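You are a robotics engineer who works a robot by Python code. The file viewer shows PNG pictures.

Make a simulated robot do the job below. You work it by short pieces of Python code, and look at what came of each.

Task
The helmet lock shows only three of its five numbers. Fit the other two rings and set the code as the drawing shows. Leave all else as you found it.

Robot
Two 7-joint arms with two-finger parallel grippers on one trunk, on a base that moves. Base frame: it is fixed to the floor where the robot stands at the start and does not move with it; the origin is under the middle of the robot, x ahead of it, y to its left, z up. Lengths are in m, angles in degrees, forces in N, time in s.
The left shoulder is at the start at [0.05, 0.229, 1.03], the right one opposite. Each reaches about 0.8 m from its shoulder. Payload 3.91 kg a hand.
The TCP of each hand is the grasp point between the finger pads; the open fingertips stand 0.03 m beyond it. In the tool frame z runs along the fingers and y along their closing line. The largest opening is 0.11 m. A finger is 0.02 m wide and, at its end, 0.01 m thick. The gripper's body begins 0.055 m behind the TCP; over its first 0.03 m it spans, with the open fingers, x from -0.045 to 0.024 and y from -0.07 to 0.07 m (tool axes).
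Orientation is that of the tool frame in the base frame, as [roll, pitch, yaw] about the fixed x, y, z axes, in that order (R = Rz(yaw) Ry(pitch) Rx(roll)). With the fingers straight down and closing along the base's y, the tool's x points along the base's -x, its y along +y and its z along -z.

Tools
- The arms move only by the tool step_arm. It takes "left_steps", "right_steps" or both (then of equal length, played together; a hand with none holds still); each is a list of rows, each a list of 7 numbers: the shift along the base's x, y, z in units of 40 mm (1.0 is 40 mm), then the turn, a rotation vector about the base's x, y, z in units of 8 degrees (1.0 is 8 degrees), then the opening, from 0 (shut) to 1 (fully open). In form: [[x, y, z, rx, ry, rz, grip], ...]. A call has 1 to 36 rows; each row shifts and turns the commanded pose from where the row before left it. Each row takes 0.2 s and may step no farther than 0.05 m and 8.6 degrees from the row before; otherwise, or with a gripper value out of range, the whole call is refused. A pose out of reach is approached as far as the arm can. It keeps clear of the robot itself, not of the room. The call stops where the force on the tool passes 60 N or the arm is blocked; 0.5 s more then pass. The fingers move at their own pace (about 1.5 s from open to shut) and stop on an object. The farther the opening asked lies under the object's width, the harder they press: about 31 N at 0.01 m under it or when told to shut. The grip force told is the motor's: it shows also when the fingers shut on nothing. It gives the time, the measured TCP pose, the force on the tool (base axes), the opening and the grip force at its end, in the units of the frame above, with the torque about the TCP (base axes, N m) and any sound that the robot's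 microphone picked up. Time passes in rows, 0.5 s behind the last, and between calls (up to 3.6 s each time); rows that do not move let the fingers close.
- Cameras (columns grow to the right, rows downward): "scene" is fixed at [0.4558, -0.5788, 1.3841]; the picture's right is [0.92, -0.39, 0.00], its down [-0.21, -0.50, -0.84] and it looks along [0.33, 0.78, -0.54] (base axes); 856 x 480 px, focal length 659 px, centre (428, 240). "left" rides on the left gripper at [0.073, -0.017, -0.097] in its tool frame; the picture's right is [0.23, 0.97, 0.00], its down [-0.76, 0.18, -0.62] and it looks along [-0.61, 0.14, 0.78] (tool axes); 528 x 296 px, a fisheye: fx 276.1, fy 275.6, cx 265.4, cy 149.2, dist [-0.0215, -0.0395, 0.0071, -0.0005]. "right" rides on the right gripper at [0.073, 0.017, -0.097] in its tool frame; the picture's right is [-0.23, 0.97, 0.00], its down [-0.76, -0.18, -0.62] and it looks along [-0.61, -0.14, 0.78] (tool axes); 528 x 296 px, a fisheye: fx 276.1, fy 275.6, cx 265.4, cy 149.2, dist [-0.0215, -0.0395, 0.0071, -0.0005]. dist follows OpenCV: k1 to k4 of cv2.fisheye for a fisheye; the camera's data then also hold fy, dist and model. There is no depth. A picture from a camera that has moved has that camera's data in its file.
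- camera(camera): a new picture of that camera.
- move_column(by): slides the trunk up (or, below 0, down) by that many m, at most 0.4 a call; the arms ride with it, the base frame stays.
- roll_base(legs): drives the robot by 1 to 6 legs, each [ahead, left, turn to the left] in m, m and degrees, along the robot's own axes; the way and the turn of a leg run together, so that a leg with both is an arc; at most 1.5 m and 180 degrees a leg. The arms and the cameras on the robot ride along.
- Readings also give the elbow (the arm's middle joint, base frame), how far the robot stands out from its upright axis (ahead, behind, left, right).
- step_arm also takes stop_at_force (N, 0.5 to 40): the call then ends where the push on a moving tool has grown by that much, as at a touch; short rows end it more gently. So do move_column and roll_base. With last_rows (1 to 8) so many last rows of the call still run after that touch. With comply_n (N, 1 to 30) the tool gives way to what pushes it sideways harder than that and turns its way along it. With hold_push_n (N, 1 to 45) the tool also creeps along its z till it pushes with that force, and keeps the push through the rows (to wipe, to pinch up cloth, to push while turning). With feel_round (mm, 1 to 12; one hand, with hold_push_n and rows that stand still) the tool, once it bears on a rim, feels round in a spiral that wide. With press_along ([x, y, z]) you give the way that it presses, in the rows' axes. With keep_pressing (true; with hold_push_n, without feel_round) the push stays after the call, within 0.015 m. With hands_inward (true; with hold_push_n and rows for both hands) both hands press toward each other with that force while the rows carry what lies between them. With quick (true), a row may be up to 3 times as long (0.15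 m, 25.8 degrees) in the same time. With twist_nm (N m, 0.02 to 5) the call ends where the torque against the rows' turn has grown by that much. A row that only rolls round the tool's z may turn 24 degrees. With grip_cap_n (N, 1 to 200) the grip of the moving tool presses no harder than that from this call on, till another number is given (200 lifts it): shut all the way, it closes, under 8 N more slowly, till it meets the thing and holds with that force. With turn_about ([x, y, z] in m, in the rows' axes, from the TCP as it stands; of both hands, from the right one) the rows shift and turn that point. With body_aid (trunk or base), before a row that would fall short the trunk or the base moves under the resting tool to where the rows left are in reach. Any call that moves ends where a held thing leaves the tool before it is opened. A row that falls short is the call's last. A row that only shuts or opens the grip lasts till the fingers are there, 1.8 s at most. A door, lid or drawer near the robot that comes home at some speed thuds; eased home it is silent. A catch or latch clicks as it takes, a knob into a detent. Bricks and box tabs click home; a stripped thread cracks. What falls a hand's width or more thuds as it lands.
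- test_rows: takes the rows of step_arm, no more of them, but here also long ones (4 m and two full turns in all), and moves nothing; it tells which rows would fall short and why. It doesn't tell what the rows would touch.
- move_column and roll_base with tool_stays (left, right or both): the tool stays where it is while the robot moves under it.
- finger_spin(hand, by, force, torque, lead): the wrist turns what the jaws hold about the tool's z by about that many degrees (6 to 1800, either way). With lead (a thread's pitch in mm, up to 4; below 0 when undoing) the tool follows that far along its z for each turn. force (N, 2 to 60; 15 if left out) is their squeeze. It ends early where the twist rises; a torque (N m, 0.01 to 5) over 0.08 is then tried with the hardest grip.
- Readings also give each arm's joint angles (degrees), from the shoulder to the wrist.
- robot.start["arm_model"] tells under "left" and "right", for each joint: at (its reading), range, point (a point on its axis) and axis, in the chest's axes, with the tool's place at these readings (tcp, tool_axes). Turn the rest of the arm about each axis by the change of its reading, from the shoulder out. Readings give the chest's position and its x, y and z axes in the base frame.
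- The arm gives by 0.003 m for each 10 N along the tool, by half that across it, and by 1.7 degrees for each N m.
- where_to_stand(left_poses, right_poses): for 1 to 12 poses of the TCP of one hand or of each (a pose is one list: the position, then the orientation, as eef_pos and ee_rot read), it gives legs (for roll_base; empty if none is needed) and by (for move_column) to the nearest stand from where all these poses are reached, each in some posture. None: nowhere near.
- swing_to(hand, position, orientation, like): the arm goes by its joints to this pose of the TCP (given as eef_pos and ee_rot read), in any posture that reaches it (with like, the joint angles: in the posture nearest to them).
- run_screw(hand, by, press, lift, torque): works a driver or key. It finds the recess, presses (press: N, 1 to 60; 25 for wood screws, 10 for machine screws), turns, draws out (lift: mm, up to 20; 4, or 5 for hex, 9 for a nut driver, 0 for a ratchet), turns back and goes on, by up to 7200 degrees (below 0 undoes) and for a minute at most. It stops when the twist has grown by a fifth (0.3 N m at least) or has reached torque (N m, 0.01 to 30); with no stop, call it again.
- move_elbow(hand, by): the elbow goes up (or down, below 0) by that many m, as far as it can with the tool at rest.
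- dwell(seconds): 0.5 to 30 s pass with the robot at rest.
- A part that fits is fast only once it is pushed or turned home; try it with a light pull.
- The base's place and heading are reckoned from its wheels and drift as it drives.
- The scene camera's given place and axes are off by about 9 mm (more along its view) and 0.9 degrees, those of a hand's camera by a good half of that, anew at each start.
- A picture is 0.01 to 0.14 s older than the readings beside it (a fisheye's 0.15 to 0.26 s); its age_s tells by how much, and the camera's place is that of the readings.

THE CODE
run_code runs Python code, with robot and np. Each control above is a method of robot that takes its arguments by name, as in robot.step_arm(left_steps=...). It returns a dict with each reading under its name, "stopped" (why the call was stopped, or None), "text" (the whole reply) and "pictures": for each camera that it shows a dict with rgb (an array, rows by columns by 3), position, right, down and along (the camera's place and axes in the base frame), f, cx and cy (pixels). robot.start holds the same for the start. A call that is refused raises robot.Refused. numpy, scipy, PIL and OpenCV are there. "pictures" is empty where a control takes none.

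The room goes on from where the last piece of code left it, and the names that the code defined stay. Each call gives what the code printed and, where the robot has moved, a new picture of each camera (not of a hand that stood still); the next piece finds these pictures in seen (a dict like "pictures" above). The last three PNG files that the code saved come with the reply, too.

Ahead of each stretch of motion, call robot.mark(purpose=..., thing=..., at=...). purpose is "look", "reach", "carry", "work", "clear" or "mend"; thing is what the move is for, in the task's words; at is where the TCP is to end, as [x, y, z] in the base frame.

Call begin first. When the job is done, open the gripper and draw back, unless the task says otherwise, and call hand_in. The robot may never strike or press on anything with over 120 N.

Request:
begin()

```text
The code runs in /workdir/runs/start0.
clock: 0.0
left_eef_pos: [0.4974, 0.2249, 1.0491]
left_ee_rot: [180.0, 0.0, -179.9]
left_force: [0.2, -0.1, -0.3]
left_moment: [0.0, 0.02, 0.0]
left_opening: 0.1101
left_gripper_force: 0.0
left_joint angles: [107.1, 37.9, -77.0, 79.6, 100.0, -115.2, 45.6]
left_elbow: [0.2955, 0.4046, 1.1086]
right_eef_pos: [0.3726, -0.1859, 1.037]
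right_ee_rot: [180.0, 0.0, 180.0]
right_force: [-0.6, -0.4, -0.3]
right_moment: [-0.01, 0.0, 0.02]
right_opening: 0.11
right_gripper_force: 0.0
right_joint angles: [104.2, 45.3, -68.4, 110.5, -67.7, 115.2, -107.9]
right_elbow: [0.272, -0.4357, 1.0943]
trunk travel left (down, up): [-0.25, 0.253]
robot x, y, heading: [0.0012, 0.0025, -0.2]
stands out: [0.545, 0.295, 0.473, 0.505]
chest position: [0.0003, 0.0003, 1.0292]
chest axes: [[1.0, 0.0, 0.0], [0.0, 1.0, 0.0], [0.0, 0.0, 1.0]]
at 0 s; pictures: scene, right, left
```

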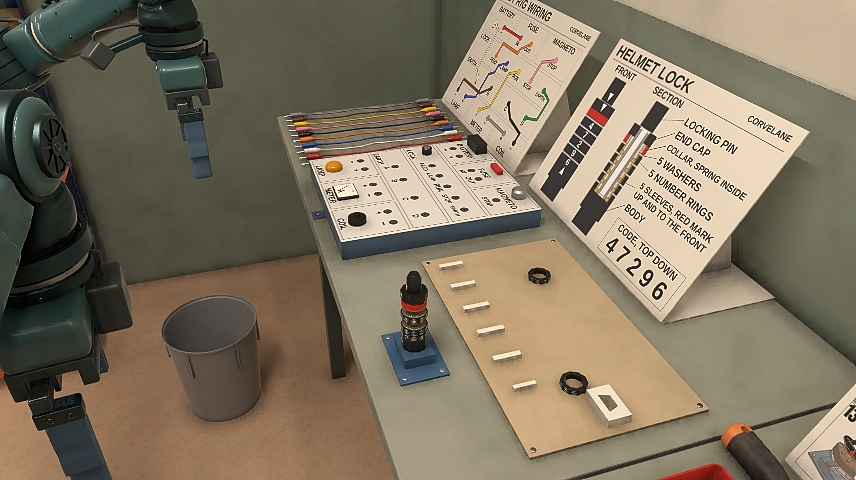

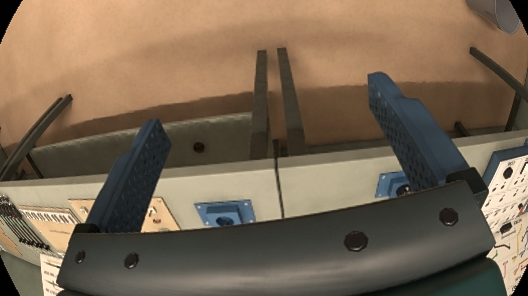

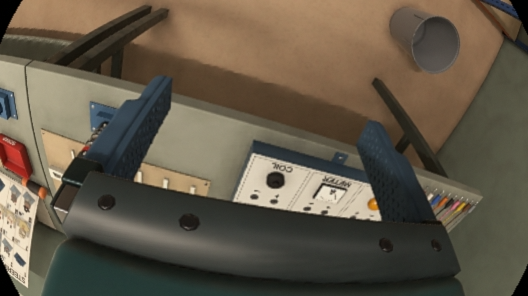

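```python
from PIL import Image
import cv2
p=robot.start['pictures']
print(robot.start.keys())
for k in p:
    print(k,{a:b for a,b in p[k].items() if a!='rgb'})
im=p['scene']['rgb']
def crop(im,x0,y0,x1,y1,s,name):
    Image.fromarray(im[y0:y1,x0:x1]).resize((int((x1-x0)*s),int((y1-y0)*s)),Image.LANCZOS).save(name)
crop(im,520,30,820,330,4,'a.png')
crop(im,360,250,480,400,7,'b.png')
crop(im,410,230,720,470,4,'c.png')
print(robot.start['arm_model'])
```

```text
dict_keys(['stopped', 'text', 'clock', 'left_eef_pos', 'left_ee_rot', 'left_force', 'left_moment', 'left_opening', 'left_gripper_force', 'left_joint angles', 'left_elbow', 'right_eef_pos', 'right_ee_rot', 'right_force', 'right_moment', 'right_opening', 'right_gripper_force', 'right_joint angles', 'right_elbow', 'trunk travel left (down, up)', 'robot x, y, heading', 'stands out', 'chest position', 'chest axes', 'pictures', 'arm_model'])
scene {'position': array([ 0.4558, -0.5788,  1.3841]), 'right': array([ 0.9218, -0.3876,  0.    ]), 'down': array([-0.2085, -0.4958, -0.843 ]), 'along': array([ 0.3267,  0.7771, -0.5379]), 'f': 659.4, 'cx': 428.0, 'cy': 240.0, 'age_s': 0.071}
right {'position': array([ 0.2993, -0.1692,  1.1365]), 'right': array([ 2.275e-01,  9.737e-01, -1.000e-04]), 'down': array([ 0.7607, -0.1776,  0.6244]), 'along': array([ 0.608 , -0.1421, -0.7812]), 'f': 276.1, 'cx': 265.4, 'cy': 149.2, 'fy': 275.6, 'dist': array([-0.0215, -0.0395,  0.0071, -0.0005]), 'model': 'fisheye', 'age_s': 0.211}
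left {'position': array([0.4242, 0.2078, 1.1476]), 'right': array([-2.273e-01,  9.738e-01, -7.000e-04]), 'down': array([0.7615, 0.1781, 0.6232]), 'along': array([ 0.607 ,  0.1412, -0.782 ]), 'f': 276.1, 'cx': 265.4, 'cy': 149.2, 'fy': 275.6, 'dist': array([-0.0215, -0.0395,  0.0071, -0.0005]), 'model': 'fisheye', 'age_s': 0.227}
{'left': {'at': [107.06, 37.9, -77.04, 79.64, 100.04, -115.17, 45.55], 'range': [[-66.0, 170.0], [-23.0, 147.0], [-147.0, 147.0], [2.0, 144.0], [-164.0, 164.0], [-115.0, 115.0], [-172.0, 172.0]], 'point': [[0.05, 0.1646, 0.0], [0.05, 0.229, 0.0], [0.1202, 0.2861, 0.0215], [0.294, 0.404, 0.0796], [0.3679, 0.3569, 0.1235], [0.4972, 0.2251, 0.2103], [0.4972, 0.2251, 0.1553]], 'axis': [[0.0, -1.0, 0.0], [-0.2934, 0.0, 0.956], [-0.7544, -0.6143, -0.2315], [0.4176, -0.1769, -0.8912], [-0.6339, 0.646, -0.4252], [-0.7138, -0.7003, 0.0001], [0.0001, 0.0001, 1.0]], 'slides': [False, False, False, False, False, False, False], 'tcp': [0.4972, 0.2251, 0.0203], 'tool_axes': [[-1.0, -0.0001, 0.0001], [-0.0001, 1.0, -0.0001], [-0.0001, -0.0001, -1.0]]}, 'right': {'at': [104.18, 45.35, -68.44, 110.52, -67.73, 115.16, -107.85], 'range': [[-66.0, 170.0], [-23.0, 147.0], [-147.0, 147.0], [2.0, 144.0], [-164.0, 164.0], [-115.0, 115.0], [-172.0, 172.0]], 'point': [[0.05, -0.1646, 0.0], [0.05, -0.229, 0.0], [0.1134, -0.2952, 0.016], [0.2723, -0.4365, 0.0637], [0.3155, -0.3625, 0.1114], [0.3722, -0.1867, 0.1981], [0.3721, -0.1867, 0.1431]], 'axis': [[0.0, -1.0, 0.0], [0.2449, 0.0, -0.9695], [0.6814, -0.7114, 0.1721], [-0.4813, -0.2583, 0.8376], [0.2776, 0.8615, 0.4251], [-0.9518, 0.3066, 0.0001], [-0.0002, 0.0, -1.0]], 'slides': [False, False, False, False, False, False, False], 'tcp': [0.3721, -0.1867, 0.0081], 'tool_axes': [[-1.0, 0.0, 0.0002], [0.0, 1.0, 0.0], [-0.0002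, 0.0, -1.0]]}}
at 0 s; pictures: a.png, b.png, c.png
```

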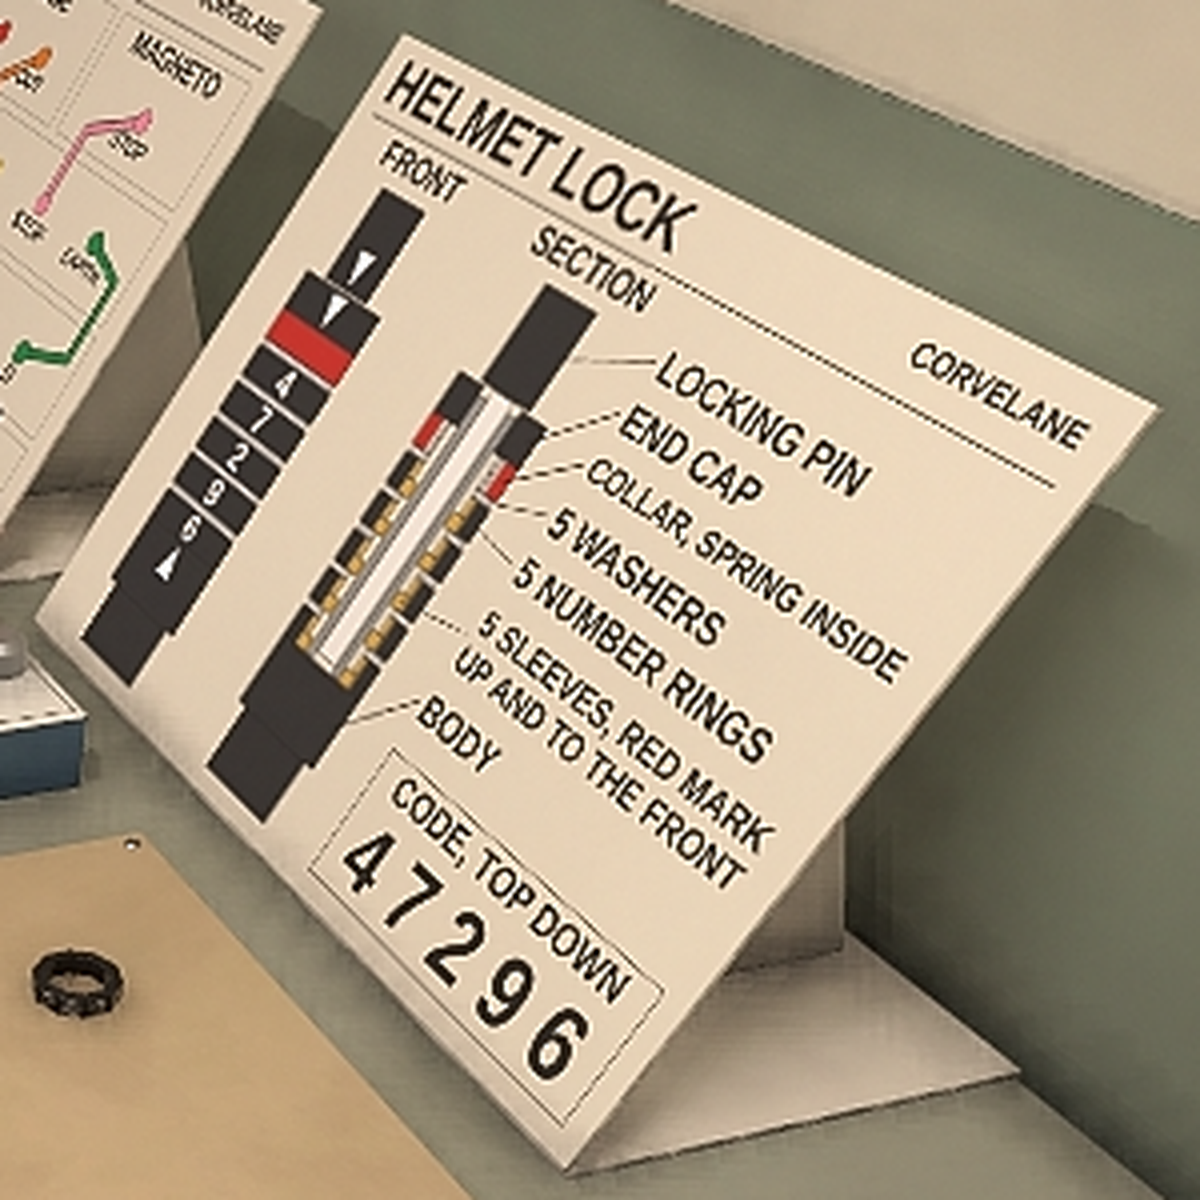

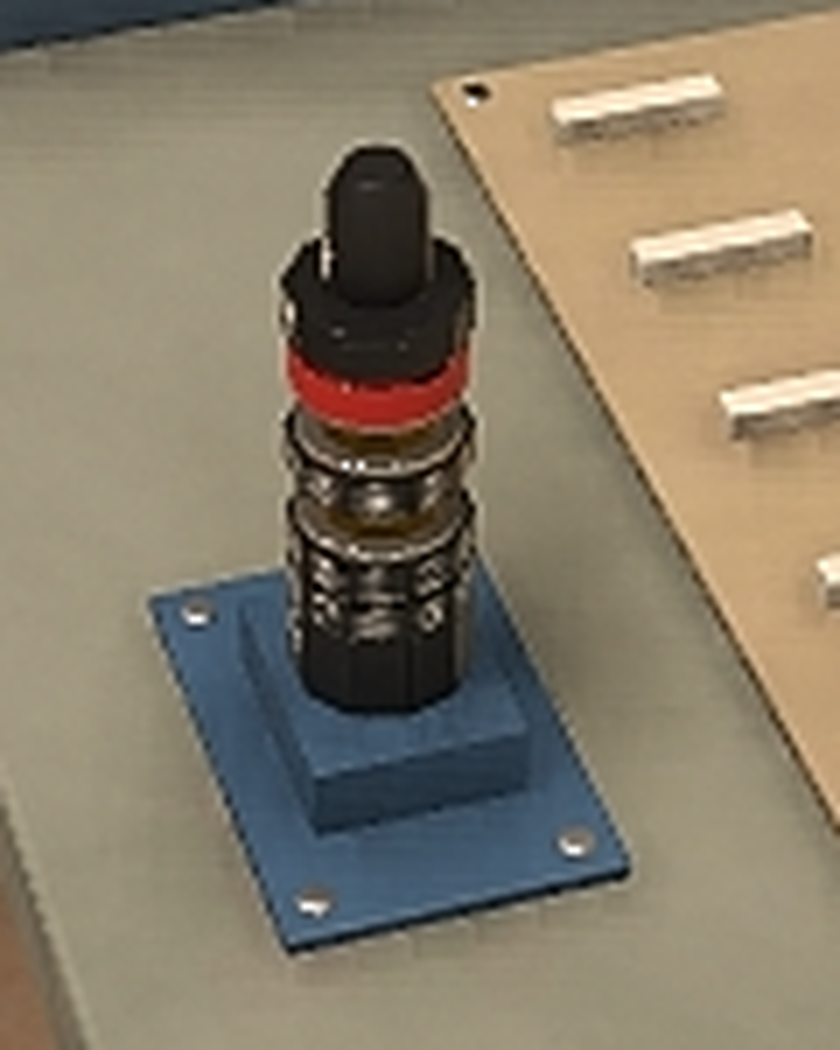

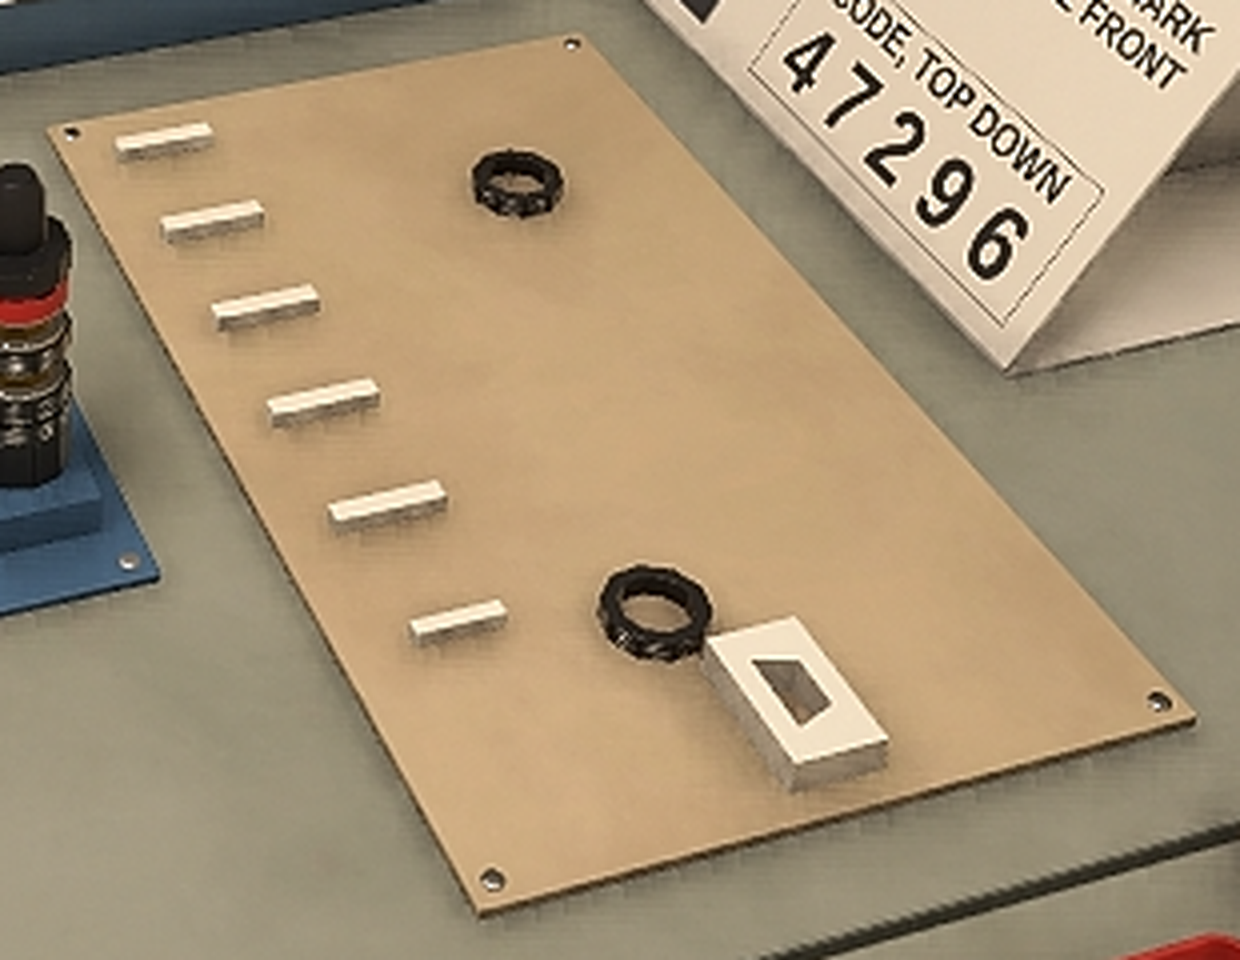

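```python
def avg(cam,n=8):
    ims=[];
    for i in range(n):
        r=robot.camera(camera=cam); q=r['pictures'][cam]; ims.append(q['rgb'].astype(float))
    q=dict(q); q['rgb']=np.mean(ims,0).round().astype(np.uint8); q['std']=np.std(ims,0).mean()
    return q
S0=avg('scene',8); print(S0['std'])
src=np.float32([[620.8,38.5],[810,132],[661.5,322.5],[528.5,186]])
dst=np.float32([[0,0],[1400,0],[1400,1100],[0,1100]])
H=cv2.getPerspectiveTransform(src,dst)
w=cv2.warpPerspective(S0['rgb'],H,(1400,1100),flags=cv2.INTER_CUBIC)
Image.fromarray(w).save('a.png')
R0=avg('right',4);L0=avg('left',4)
crop(R0['rgb'],330,130,528,296,6,'b.png')
crop(L0['rgb'],0,60,240,260,5,'c.png')
print(robot.camera(camera='scene')['clock'] if 'clock' in robot.camera(camera='scene') else robot.camera(camera='scene').keys())
```

```text
0.6867830489421027
dict_keys(['stopped', 'text', 'taken', 'pictures'])
at 0 s; pictures: a.png, b.png, c.png
```

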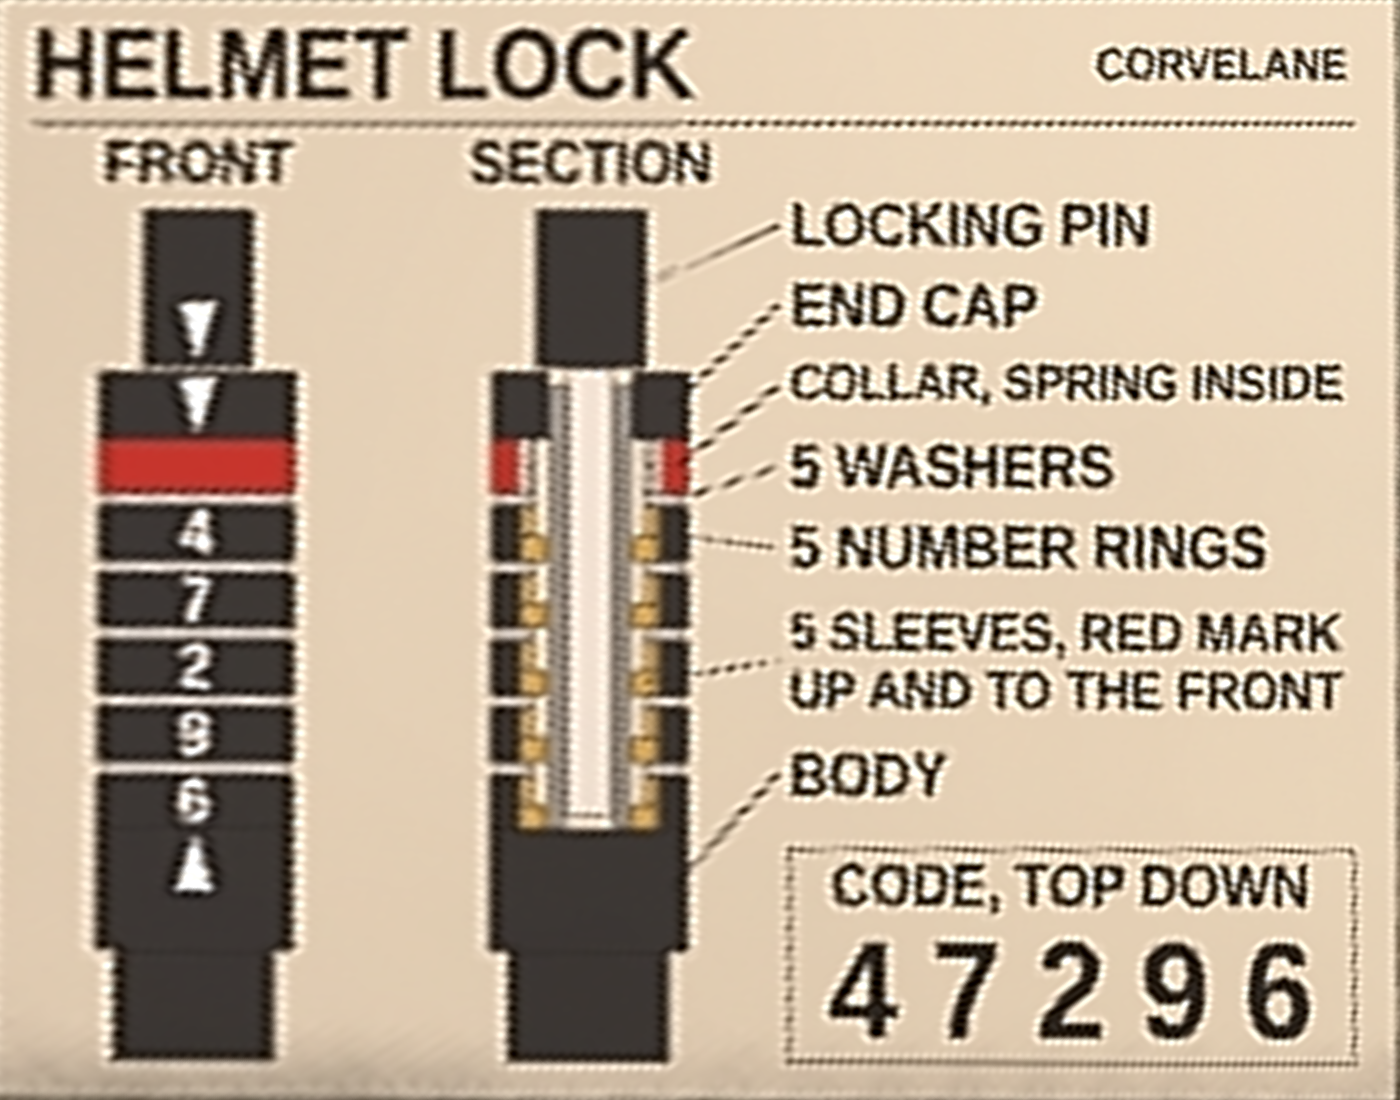

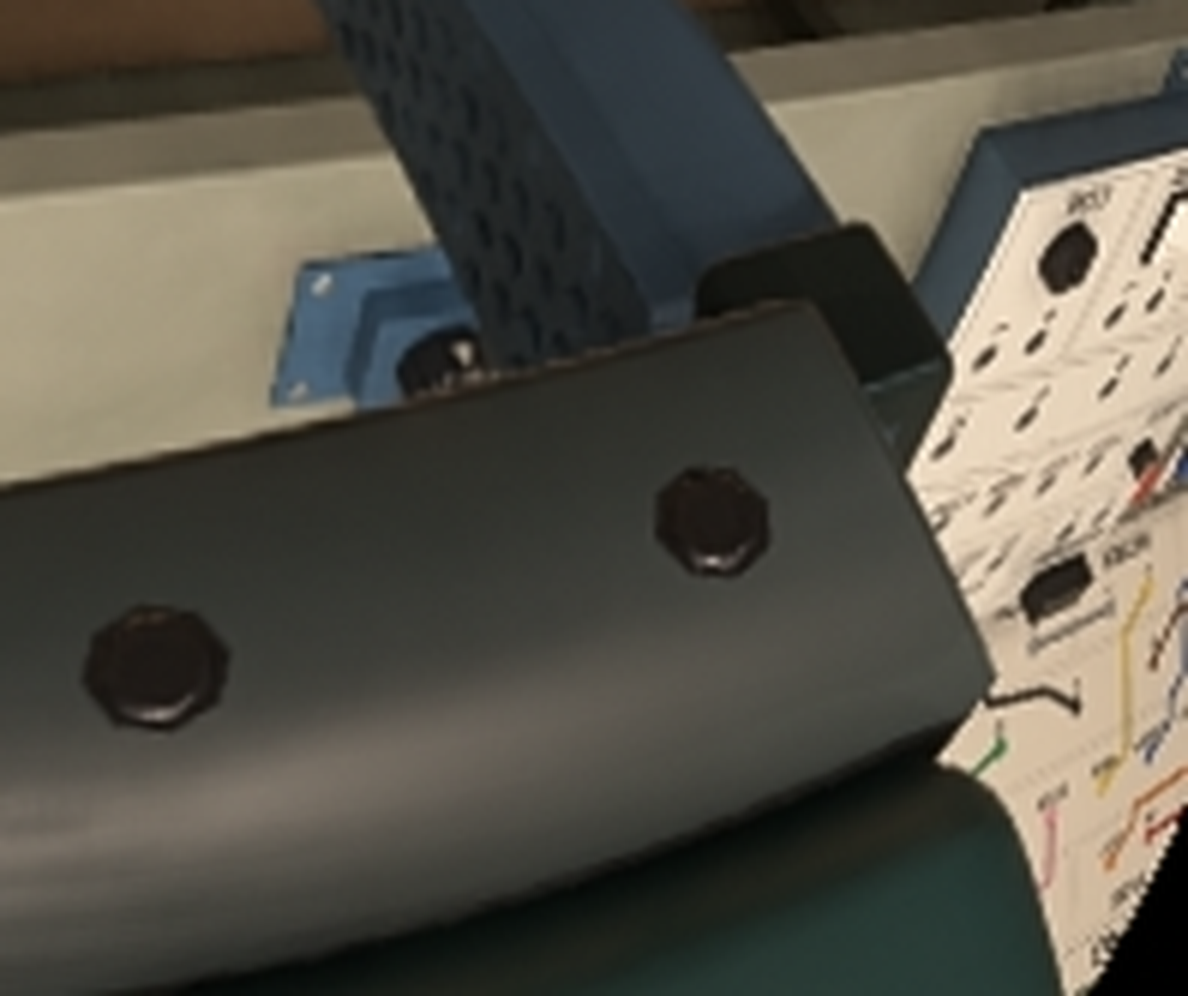

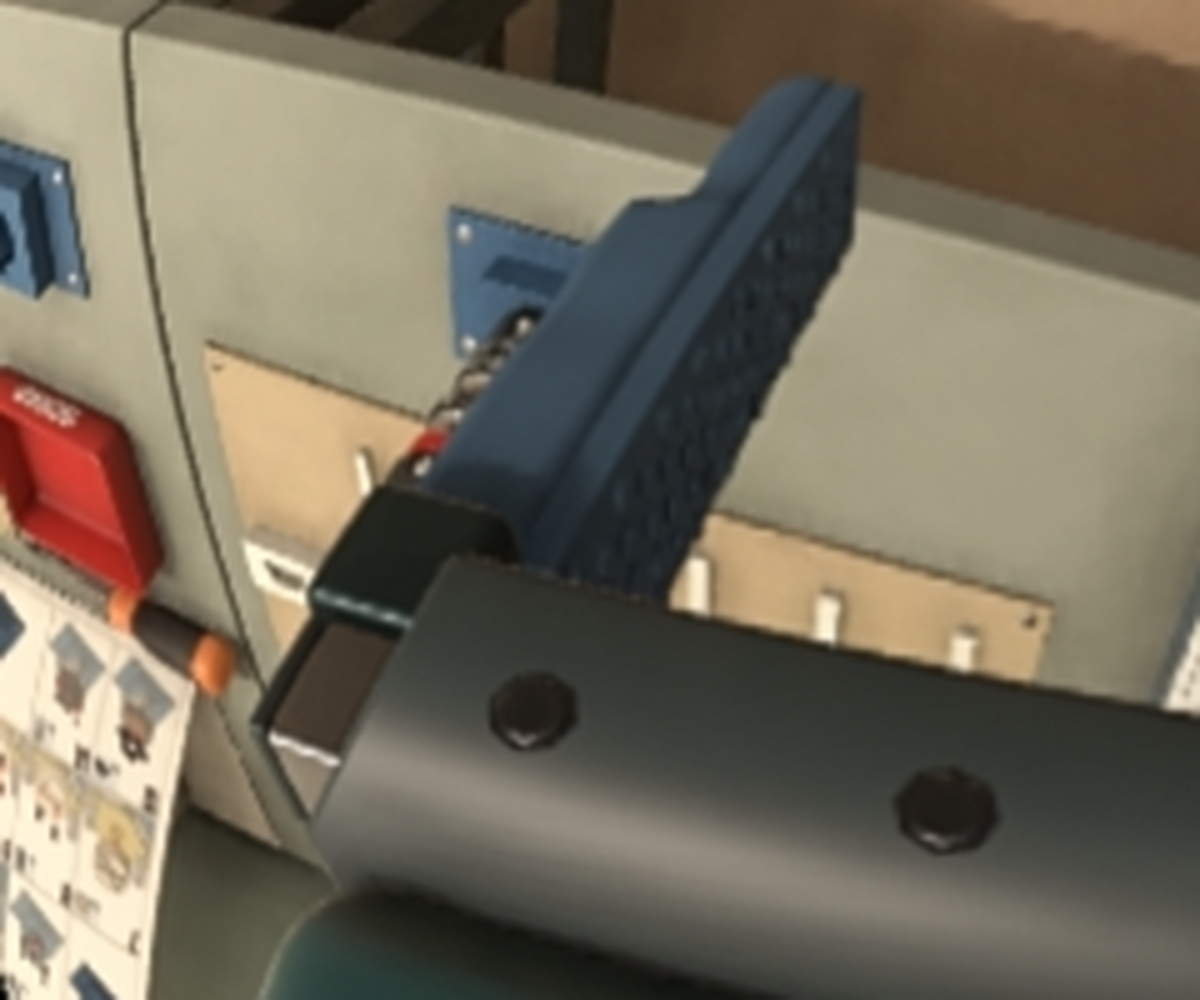

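```python
from scipy.spatial.transform import Rotation as Rot
from scipy.optimize import least_squares
np.set_printoptions(precision=4,suppress=True,linewidth=160)
def ray(c,u,v):
    if c.get('model')=='fisheye':
        x=(u-c['cx'])/c['f']; y=(v-c['cy'])/c['fy']; td=np.hypot(x,y); k=c['dist']; t=td
        for i in range(20):
            t-= (t*(1+k[0]*t**2+k[1]*t**4+k[2]*t**6+k[3]*t**8)-td)/(1+3*k[0]*t**2+5*k[1]*t**4+7*k[2]*t**6+9*k[3]*t**8)
        d=np.array([np.sin(t)*x/max(td,1e-9),np.sin(t)*y/max(td,1e-9),np.cos(t)])
    else:
        d=np.array([(u-c['cx'])/c['f'],(v-c['cy'])/c['f'],1.])
    d=d[0]*c['right']+d[1]*c['down']+d[2]*c['along']
    return d/np.linalg.norm(d)
def proj(c,P):
    P=np.asarray(P,float); D=P-c['position']
    x=D@c['right'];y=D@c['down'];z=D@c['along']
    if c.get('model')=='fisheye':
        r=np.hypot(x,y)+1e-12; t=np.arctan2(r,z);k=c['dist']
        td=t*(1+k[0]*t**2+k[1]*t**4+k[2]*t**6+k[3]*t**8)
        return np.stack([c['cx']+c['f']*td*x/r,c['cy']+c['fy']*td*y/r],-1)
    return np.stack([c['cx']+c['f']*x/z,c['cy']+c['f']*y/z],-1)
def onz(c,u,v,z):
    d=ray(c,u,v); return c['position']+d*(z-c['position'][2])/d[2]
def tri(obs):
    A=np.zeros((3,3));b=np.zeros(3)
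    for c,u,v in obs:
        d=ray(c,u,v);M=np.eye(3)-np.outer(d,d);A+=M;b+=M@c['position']
    P=np.linalg.solve(A,b)
    return P,[proj(c,P)-[u,v] for c,u,v in obs]
def px(x0,y0,s,u,v): return (x0+(u+.5)/s-.5,y0+(v+.5)/s-.5)
# screws
print(tri([(S0,*px(360,250,7,314,902)),(R0,*px(330,130,6,321,284)),(L0,*px(0,60,5,464,232))]))
print(tri([(S0,*px(360,250,7,577,842)),(R0,*px(330,130,6,297,389)),(L0,*px(0,60,5,468,344))]))
print(tri([(S0,*px(410,230,4,72,133)),(L0,*px(0,60,5,1030,620))]))
print(tri([(S0,*px(410,230,4,492,880)),(L0,*px(0,60,5,217,366))]))
crop(S0['rgb'],385,260,445,370,11,'a.png')
crop(S0['rgb'],515,255,565,295,16,'b.png')
crop(S0['rgb'],545,360,645,435,12,'c.png')
```

```text
(array([ 0.6615, -0.0308,  0.8092]), [array([4.8447, 1.3684]), array([ 3.8825, -1.6993]), array([-2.4484, -1.3102])])
(array([ 0.7084, -0.0357,  0.8097]), [array([4.0911, 1.6726]), array([ 3.6423, -1.4228]), array([-2.2637, -0.8832])])
(array([0.7765, 0.1831, 0.8173]), [array([ 0.5987, -1.0015]), array([-0.0669, -1.0335])])
(array([ 0.7483, -0.1785,  0.8069]), [array([ 0.6476, -0.7914]), array([-0.022 , -0.5408])])
at 0 s; pictures: a.png, b.png, c.png
```

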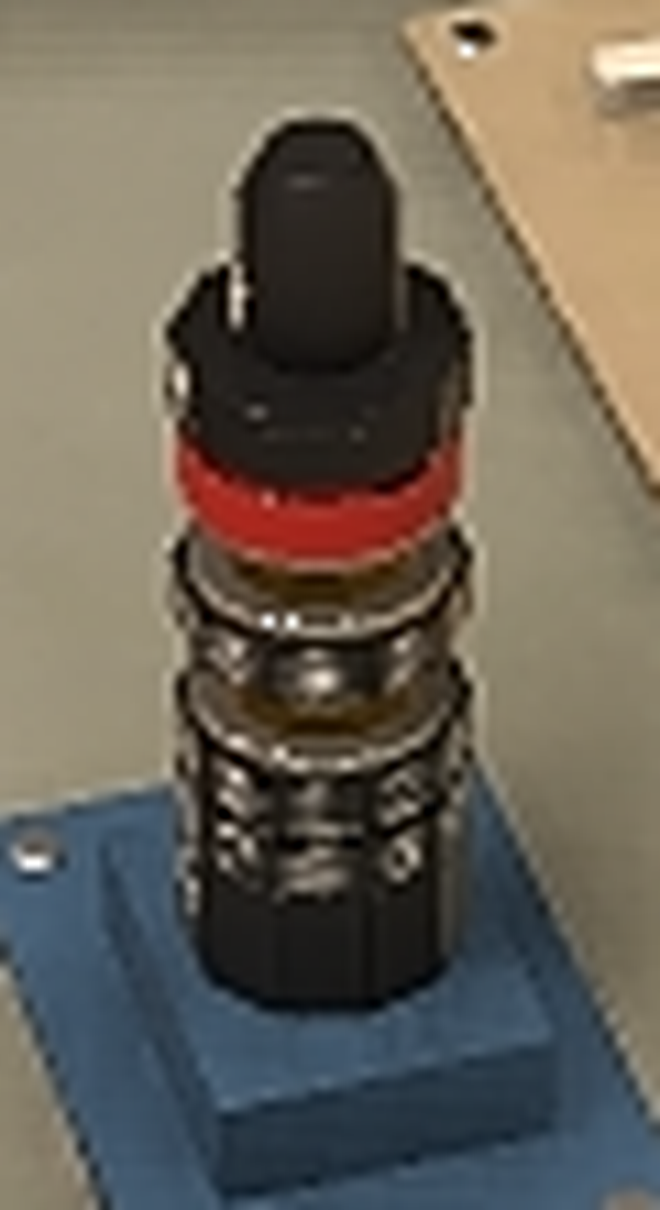

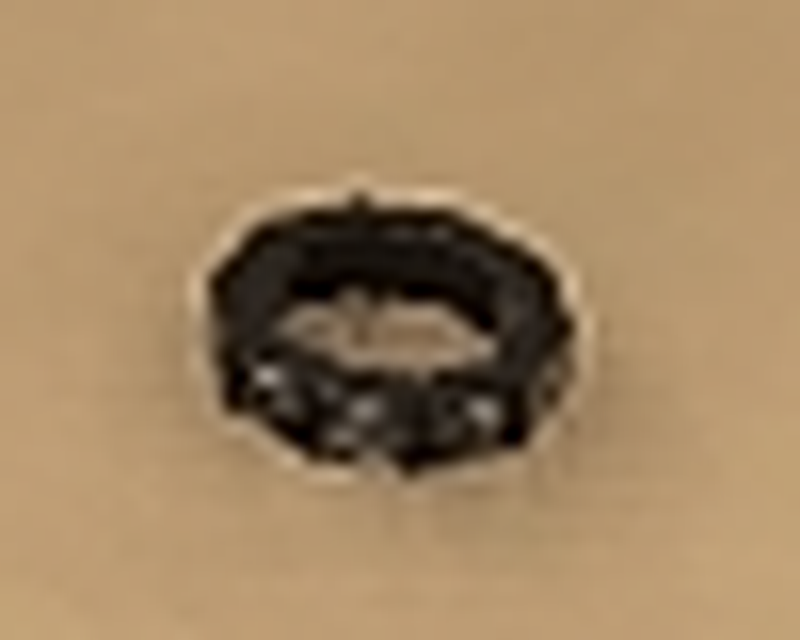

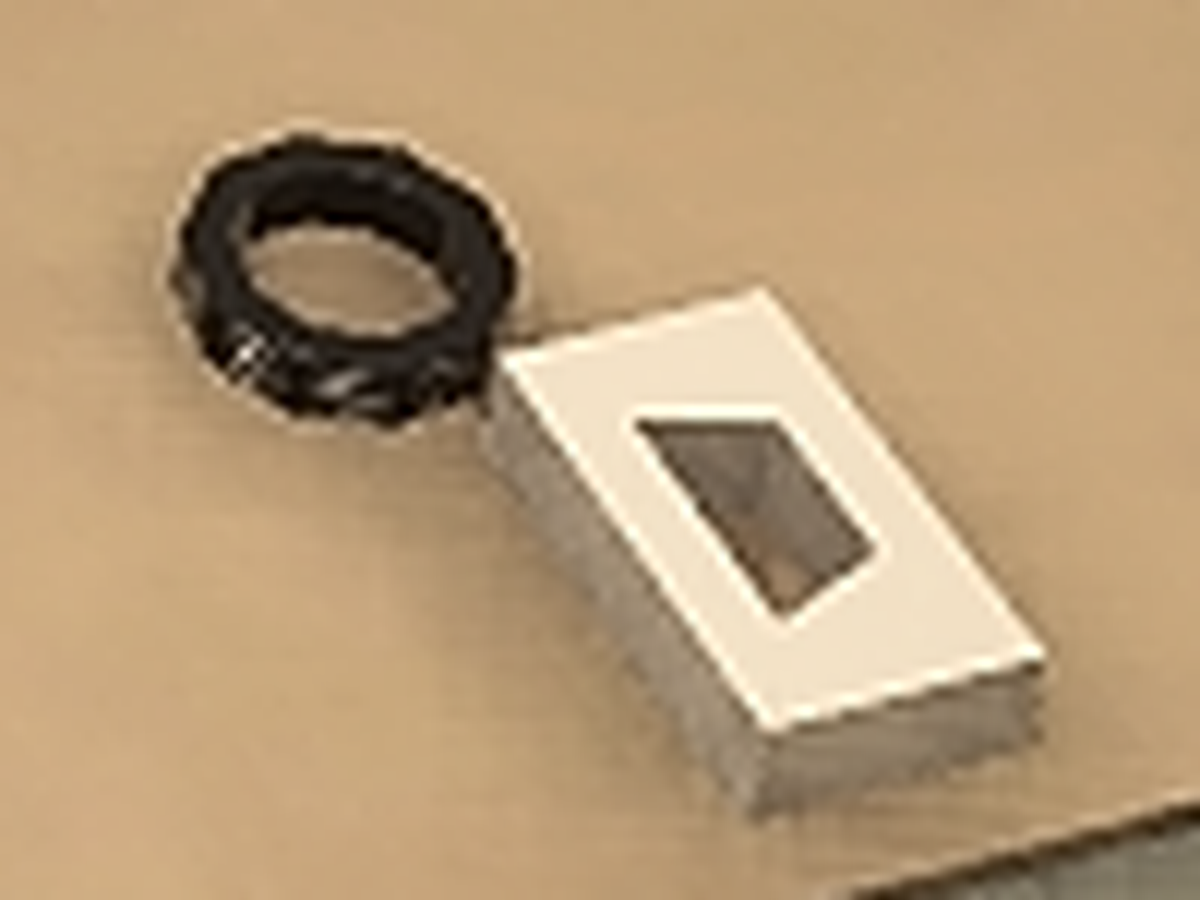

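```python
zt=0.809
for n,(u,v),z in [('rib1',px(410,230,4,165,137),zt+.005),('rib2',px(410,230,4,212,215),zt+.005),('rib3',px(410,230,4,265,301),zt+.005),('rib4',px(410,230,4,322,396),zt+.005),('rib5',px(410,230,4,387,498),zt+.005),('rib5a',px(410,230,4,332,512),zt+.005),('rib5b',px(410,230,4,443,486),zt+.005),('rib6',px(410,230,4,458,616),zt+.005),
 ('ringA',px(410,230,4,517,184),zt+.005),('ringB',px(410,230,4,655,612),zt+.005),('blk',px(545,360,12,765,510),zt+.012),
 ('b1',px(545,360,12,497,357),zt+.012),('b2',px(545,360,12,762,288),zt+.012),('b3',px(545,360,12,1045,655),zt+.012),('b4',px(545,360,12,772,732),zt+.012),
 ('h1',px(545,360,12,632,420),zt+.012),('h2',px(545,360,12,780,420),zt+.012),('h3',px(545,360,12,878,548),zt+.012),('h4',px(545,360,12,783,622),zt+.012),
 ('m1',px(410,230,4,47,130),zt),('m2',px(410,230,4,580,32),zt),('m3',px(410,230,4,1196,718),zt),('m4',px(410,230,4,480,912),zt),
 ('s1',px(360,250,7,314,902),zt),('s2',px(360,250,7,577,842),zt),('s3',px(360,250,7,196,612),zt),
 ('edge',(398,478),zt-.003),('edge',(279,120),zt-.003),('sign',(661.5,322.5),zt),('sign',(528.5,186),zt),('box',(343,259),zt),('box',(541,226),zt)]:
    print(n,onz(S0,u,v,z))
c=(onz(S0,*px(360,250,7,577,842),zt)+onz(S0,*px(360,250,7,196,612),zt))/2
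print(c)
for z in np.arange(0.81,0.96,0.01): print(round(z,3),(proj(S0,[c[0],c[1],z])-[385,260]+.5)*11)
for h in ['left','right']:
    P=[[0.688,0,0.89,180,0,180],[0.688,0,1.02,180,0,180],[0.88,0.1,0.84,180,0,180],[0.82,-0.16,0.84,180,0,180],[0.82,-0.16,0.95,180,0,180],[0.78,0.16,0.84,180,0,180]]
    print(robot.where_to_stand(**{h+'_poses':P})['text'])
```

```text
rib1 [0.808  0.1691 0.814 ]
rib2 [0.803 0.117 0.814]
rib3 [0.7984 0.0642 0.814 ]
rib4 [0.7933 0.0112 0.814 ]
rib5 [ 0.7894 -0.0409  0.814 ]
rib5a [ 0.7704 -0.0398  0.814 ]
rib5b [ 0.8085 -0.0428  0.814 ]
rib6 [ 0.7842 -0.0948  0.814 ]
ringA [0.9155 0.0907 0.814 ]
ringB [ 0.8396 -0.1162  0.814 ]
blk [ 0.8545 -0.1637  0.821 ]
b1 [ 0.8424 -0.1368  0.821 ]
b2 [ 0.8718 -0.1391  0.821 ]
b3 [ 0.8677 -0.189   0.821 ]
b4 [ 0.8385 -0.1869  0.821 ]
h1 [ 0.8496 -0.1489  0.821 ]
h2 [ 0.8628 -0.1545  0.821 ]
h3 [ 0.8615 -0.1719  0.821 ]
h4 [ 0.8476 -0.1761  0.821 ]
m1 [0.7711 0.1976 0.809 ]
m2 [0.9982 0.1786 0.809 ]
m3 [ 0.9633 -0.2089  0.809 ]
m4 [ 0.7376 -0.1886  0.809 ]
s1 [ 0.6569 -0.0262  0.809 ]
s2 [ 0.7052 -0.0304  0.809 ]
s3 [0.6639 0.0537 0.809 ]
edge [ 0.5996 -0.1561  0.806 ]
edge [0.6909 0.857  0.806 ]
sign [ 1.0163 -0.0623  0.809 ]
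sign [1.0498 0.3517 0.809 ]
box [0.6623 0.2526 0.809 ]
box [0.9967 0.2188 0.809 ]
[0.6845 0.0116 0.809 ]
0.81 [ 323.434  1021.5026]
0.82 [322.4375 956.3902]
0.83 [321.428  890.4355]
0.84 [320.4054 823.6221]
0.85 [319.3694 755.9329]
0.86 [318.3198 687.3508]
0.87 [317.2561 617.8579]
0.88 [316.1783 547.4359]
0.89 [315.086  476.0662]
0.9 [313.9789 403.7294]
0.91 [312.8566 330.4057]
0.92 [311.719  256.0749]
0.93 [310.5656 180.7159]
0.94 [309.3961 104.3075]
0.95 [308.2103  26.8273]
legs: [[0.3, -0.15, 0.0], [0.0, 0.0, -15.0]]
by: 0.0
legs: [[0.375, 0.15, 0.0]]
by: 0.0
at 0 s; pictures: scene
```

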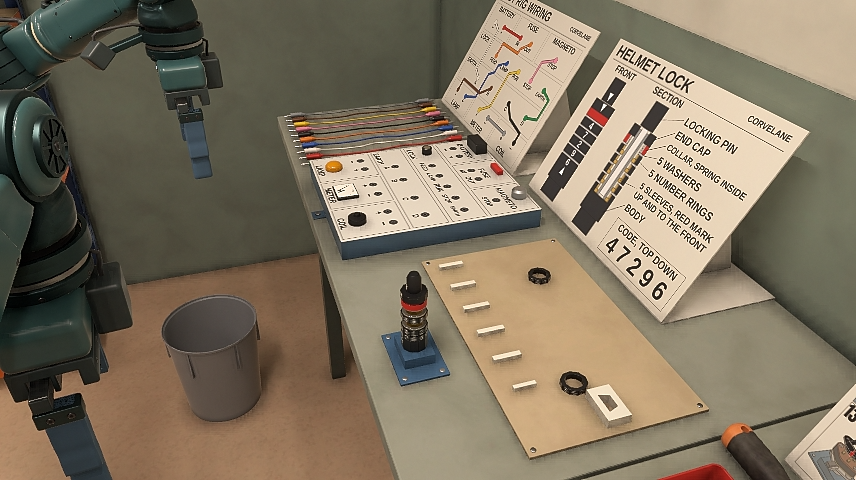

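```python
AM=robot.start['arm_model']
def fk(h,q):
    m=AM[h];R=np.eye(3);t=np.zeros(3);pts=[]
    for i in range(7):
        a=np.array(m['axis'][i]);p=np.array(m['point'][i]);pts.append(R@p+t)
        Ri=Rot.from_rotvec(a/np.linalg.norm(a)*np.radians(q[i]-m['at'][i])).as_matrix()
        t=t+R@(p-Ri@p);R=R@Ri
    return R@np.array(m['tcp'])+t, R@np.array(m['tool_axes']).T, pts
def ik(h,P,Rm,q0):
    m=AM[h];lo,hi=np.array(m['range']).T;mid=(lo+hi)/2;half=(hi-lo)/2
    def f(q):
        p,R,_=fk(h,q)
        return np.r_[(p-P)*1000,Rot.from_matrix(R@Rm.T).as_rotvec()*300,0.5*((q-mid)/half)**4]
    s=least_squares(f,np.clip(q0,lo+1,hi-1),bounds=(lo,hi))
    return s.x,np.linalg.norm(s.fun[:6])
def Rdown(yaw): return Rot.from_euler('xyz',[180,0,180+yaw],degrees=True).as_matrix()
for base in [(0.33,0.12,1.03),(0.33,0.12,1.10)]:
    print(base)
    for P in [(0.685,0.01,0.89),(0.685,0.01,1.04),(0.9155,0.09,0.84),(0.9155,0.09,0.92),(0.855,-0.164,0.94),(0.80,0.12,0.845)]:
        q,e=ik('right',np.array(P)-base,Rdown(-5),np.array(AM['right']['at']))
        print(P,q.round(0),round(e,2),(fk('right',q)[2][3]+base))
print(onz(S0,225,405,0.0))
```

```text
(0.33, 0.12, 1.03)
(0.685, 0.01, 0.89) [ 111.   37. -102.  122.  -76.   82.  -93.] 0.0 [ 0.623  -0.2819  1.1173]
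(0.685, 0.01, 1.04) [ 133.   35. -101.  110.  -53.   92. -103.] 0.0 [ 0.578  -0.2701  1.2071]
(0.9155, 0.09, 0.84) [  94.    4.  -99.   49.  -81.   86. -130.] 0.0 [ 0.6902 -0.1083  1.0483]
(0.9155, 0.09, 0.92) [ 103.    2. -102.   46.  -73.   91. -132.] 0.0 [ 0.6832 -0.1006  1.0973]
(0.855, -0.164, 0.94) [ 112.   45. -106.   81.  -75.   93. -141.] 0.0 [ 0.5965 -0.3165  1.1111]
(0.8, 0.12, 0.845) [ 100.   12. -102.   85.  -80.   81. -104.] 0.0 [ 0.6837 -0.154   1.0776]
(0.33, 0.12, 1.1)
(0.685, 0.01, 0.89) [  98.   37. -103.  123.  -89.   80.  -91.] 0.0 [ 0.636  -0.2822  1.1316]
(0.685, 0.01, 1.04) [ 123.   37. -102.  117.  -62.   86.  -98.] 0.0 [ 0.5997 -0.2782  1.2401]
(0.9155, 0.09, 0.84) [  85.    3.  -97.   47.  -89.   82. -131.] 0.0 [ 0.6894 -0.1037  1.0727]
(0.9155, 0.09, 0.92) [  95.    3.  -99.   49.  -80.   87. -130.] 0.0 [ 0.6897 -0.1081  1.1247]
(0.855, -0.164, 0.94) [ 101.   47. -102.   84.  -82.   87. -139.] 0.0 [ 0.6006 -0.324   1.1404]
(0.8, 0.12, 0.845) [  89.   12. -101.   83.  -89.   79. -104.] 0.0 [ 0.6875 -0.1528  1.0929]
[0.4387 0.8488 0.    ]
at 0 s; pictures: none, as the robot has not moved
```

```python
ST={'r':robot.start}
def show(r,h='right'):
    ST['r']=r
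    print('t',r.get('clock'),'stop:',r['stopped'],'| pos',r[h+'_eef_pos'],'rot',r[h+'_ee_rot'],'F',r[h+'_force'],'M',r[h+'_moment'],'open',r[h+'_opening'],'gf',r[h+'_gripper_force'])
    for l in r['text'].split('\n'):
        if not (l.startswith('left_') or l.startswith('right_') or l.startswith(('clock','trunk','robot x','stands','chest'))): print('   ',l)
robot.mark(purpose='reach',thing='helmet lock',at=[0.593,-0.066,1.037])
r=robot.roll_base(legs=[[0.22,0.12,0]])
print(r['text']);ST['r']=r
```

```text
clock: 2.1
left_eef_pos: [0.7152, 0.3463, 1.05]
left_ee_rot: [180.0, 0.0, -179.8]
left_force: [0.0, -0.7, -0.1]
left_moment: [0.03, -0.03, -0.01]
left_opening: 0.1101
left_gripper_force: 0.0
left_joint angles: [107.1, 37.9, -77.0, 79.6, 100.0, -115.2, 45.6]
left_elbow: [0.5103, 0.5251, 1.1097]
right_eef_pos: [0.5916, -0.0667, 1.0388]
right_ee_rot: [180.0, 0.0, -179.9]
right_force: [0.1, 0.5, -0.1]
right_moment: [0.0, -0.01, 0.03]
right_opening: 0.11
right_gripper_force: 0.1
right_joint angles: [104.2, 45.3, -68.4, 110.5, -67.7, 115.2, -107.8]
right_elbow: [0.4907, -0.3162, 1.0937]
trunk travel left (down, up): [-0.25, 0.253]
robot x, y, heading: [0.2175, 0.1206, 0.2]
stands out: [0.546, 0.295, 0.473, 0.504]
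chest position: [0.2193, 0.1208, 1.0302]
chest axes: [[1.0, 0.0024, -0.0002], [-0.0024, 1.0, -0.0001], [0.0002, 0.0001, 1.0]]
at 2 s; pictures: scene, right, left
```

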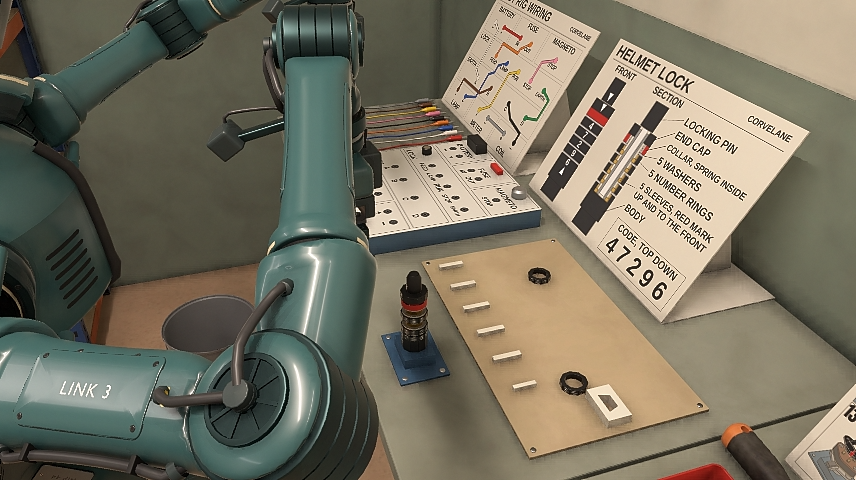

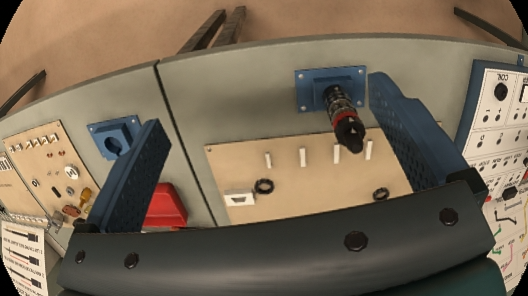

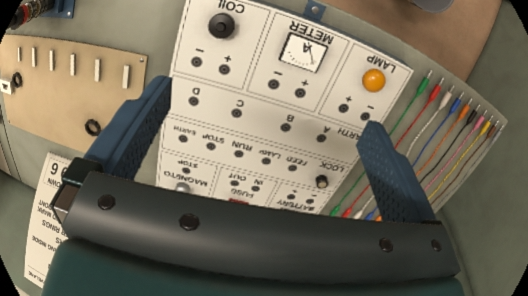

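```python
R1=avg('right',6);L1=avg('left',6)
crop(R1['rgb'],280,55,390,165,10,'a.png')
crop(R1['rgb'],195,125,405,230,6,'b.png')
crop(L1['rgb'],0,0,170,160,7,'c.png')
```

```text
at 2 s; pictures: a.png, b.png, c.png
```

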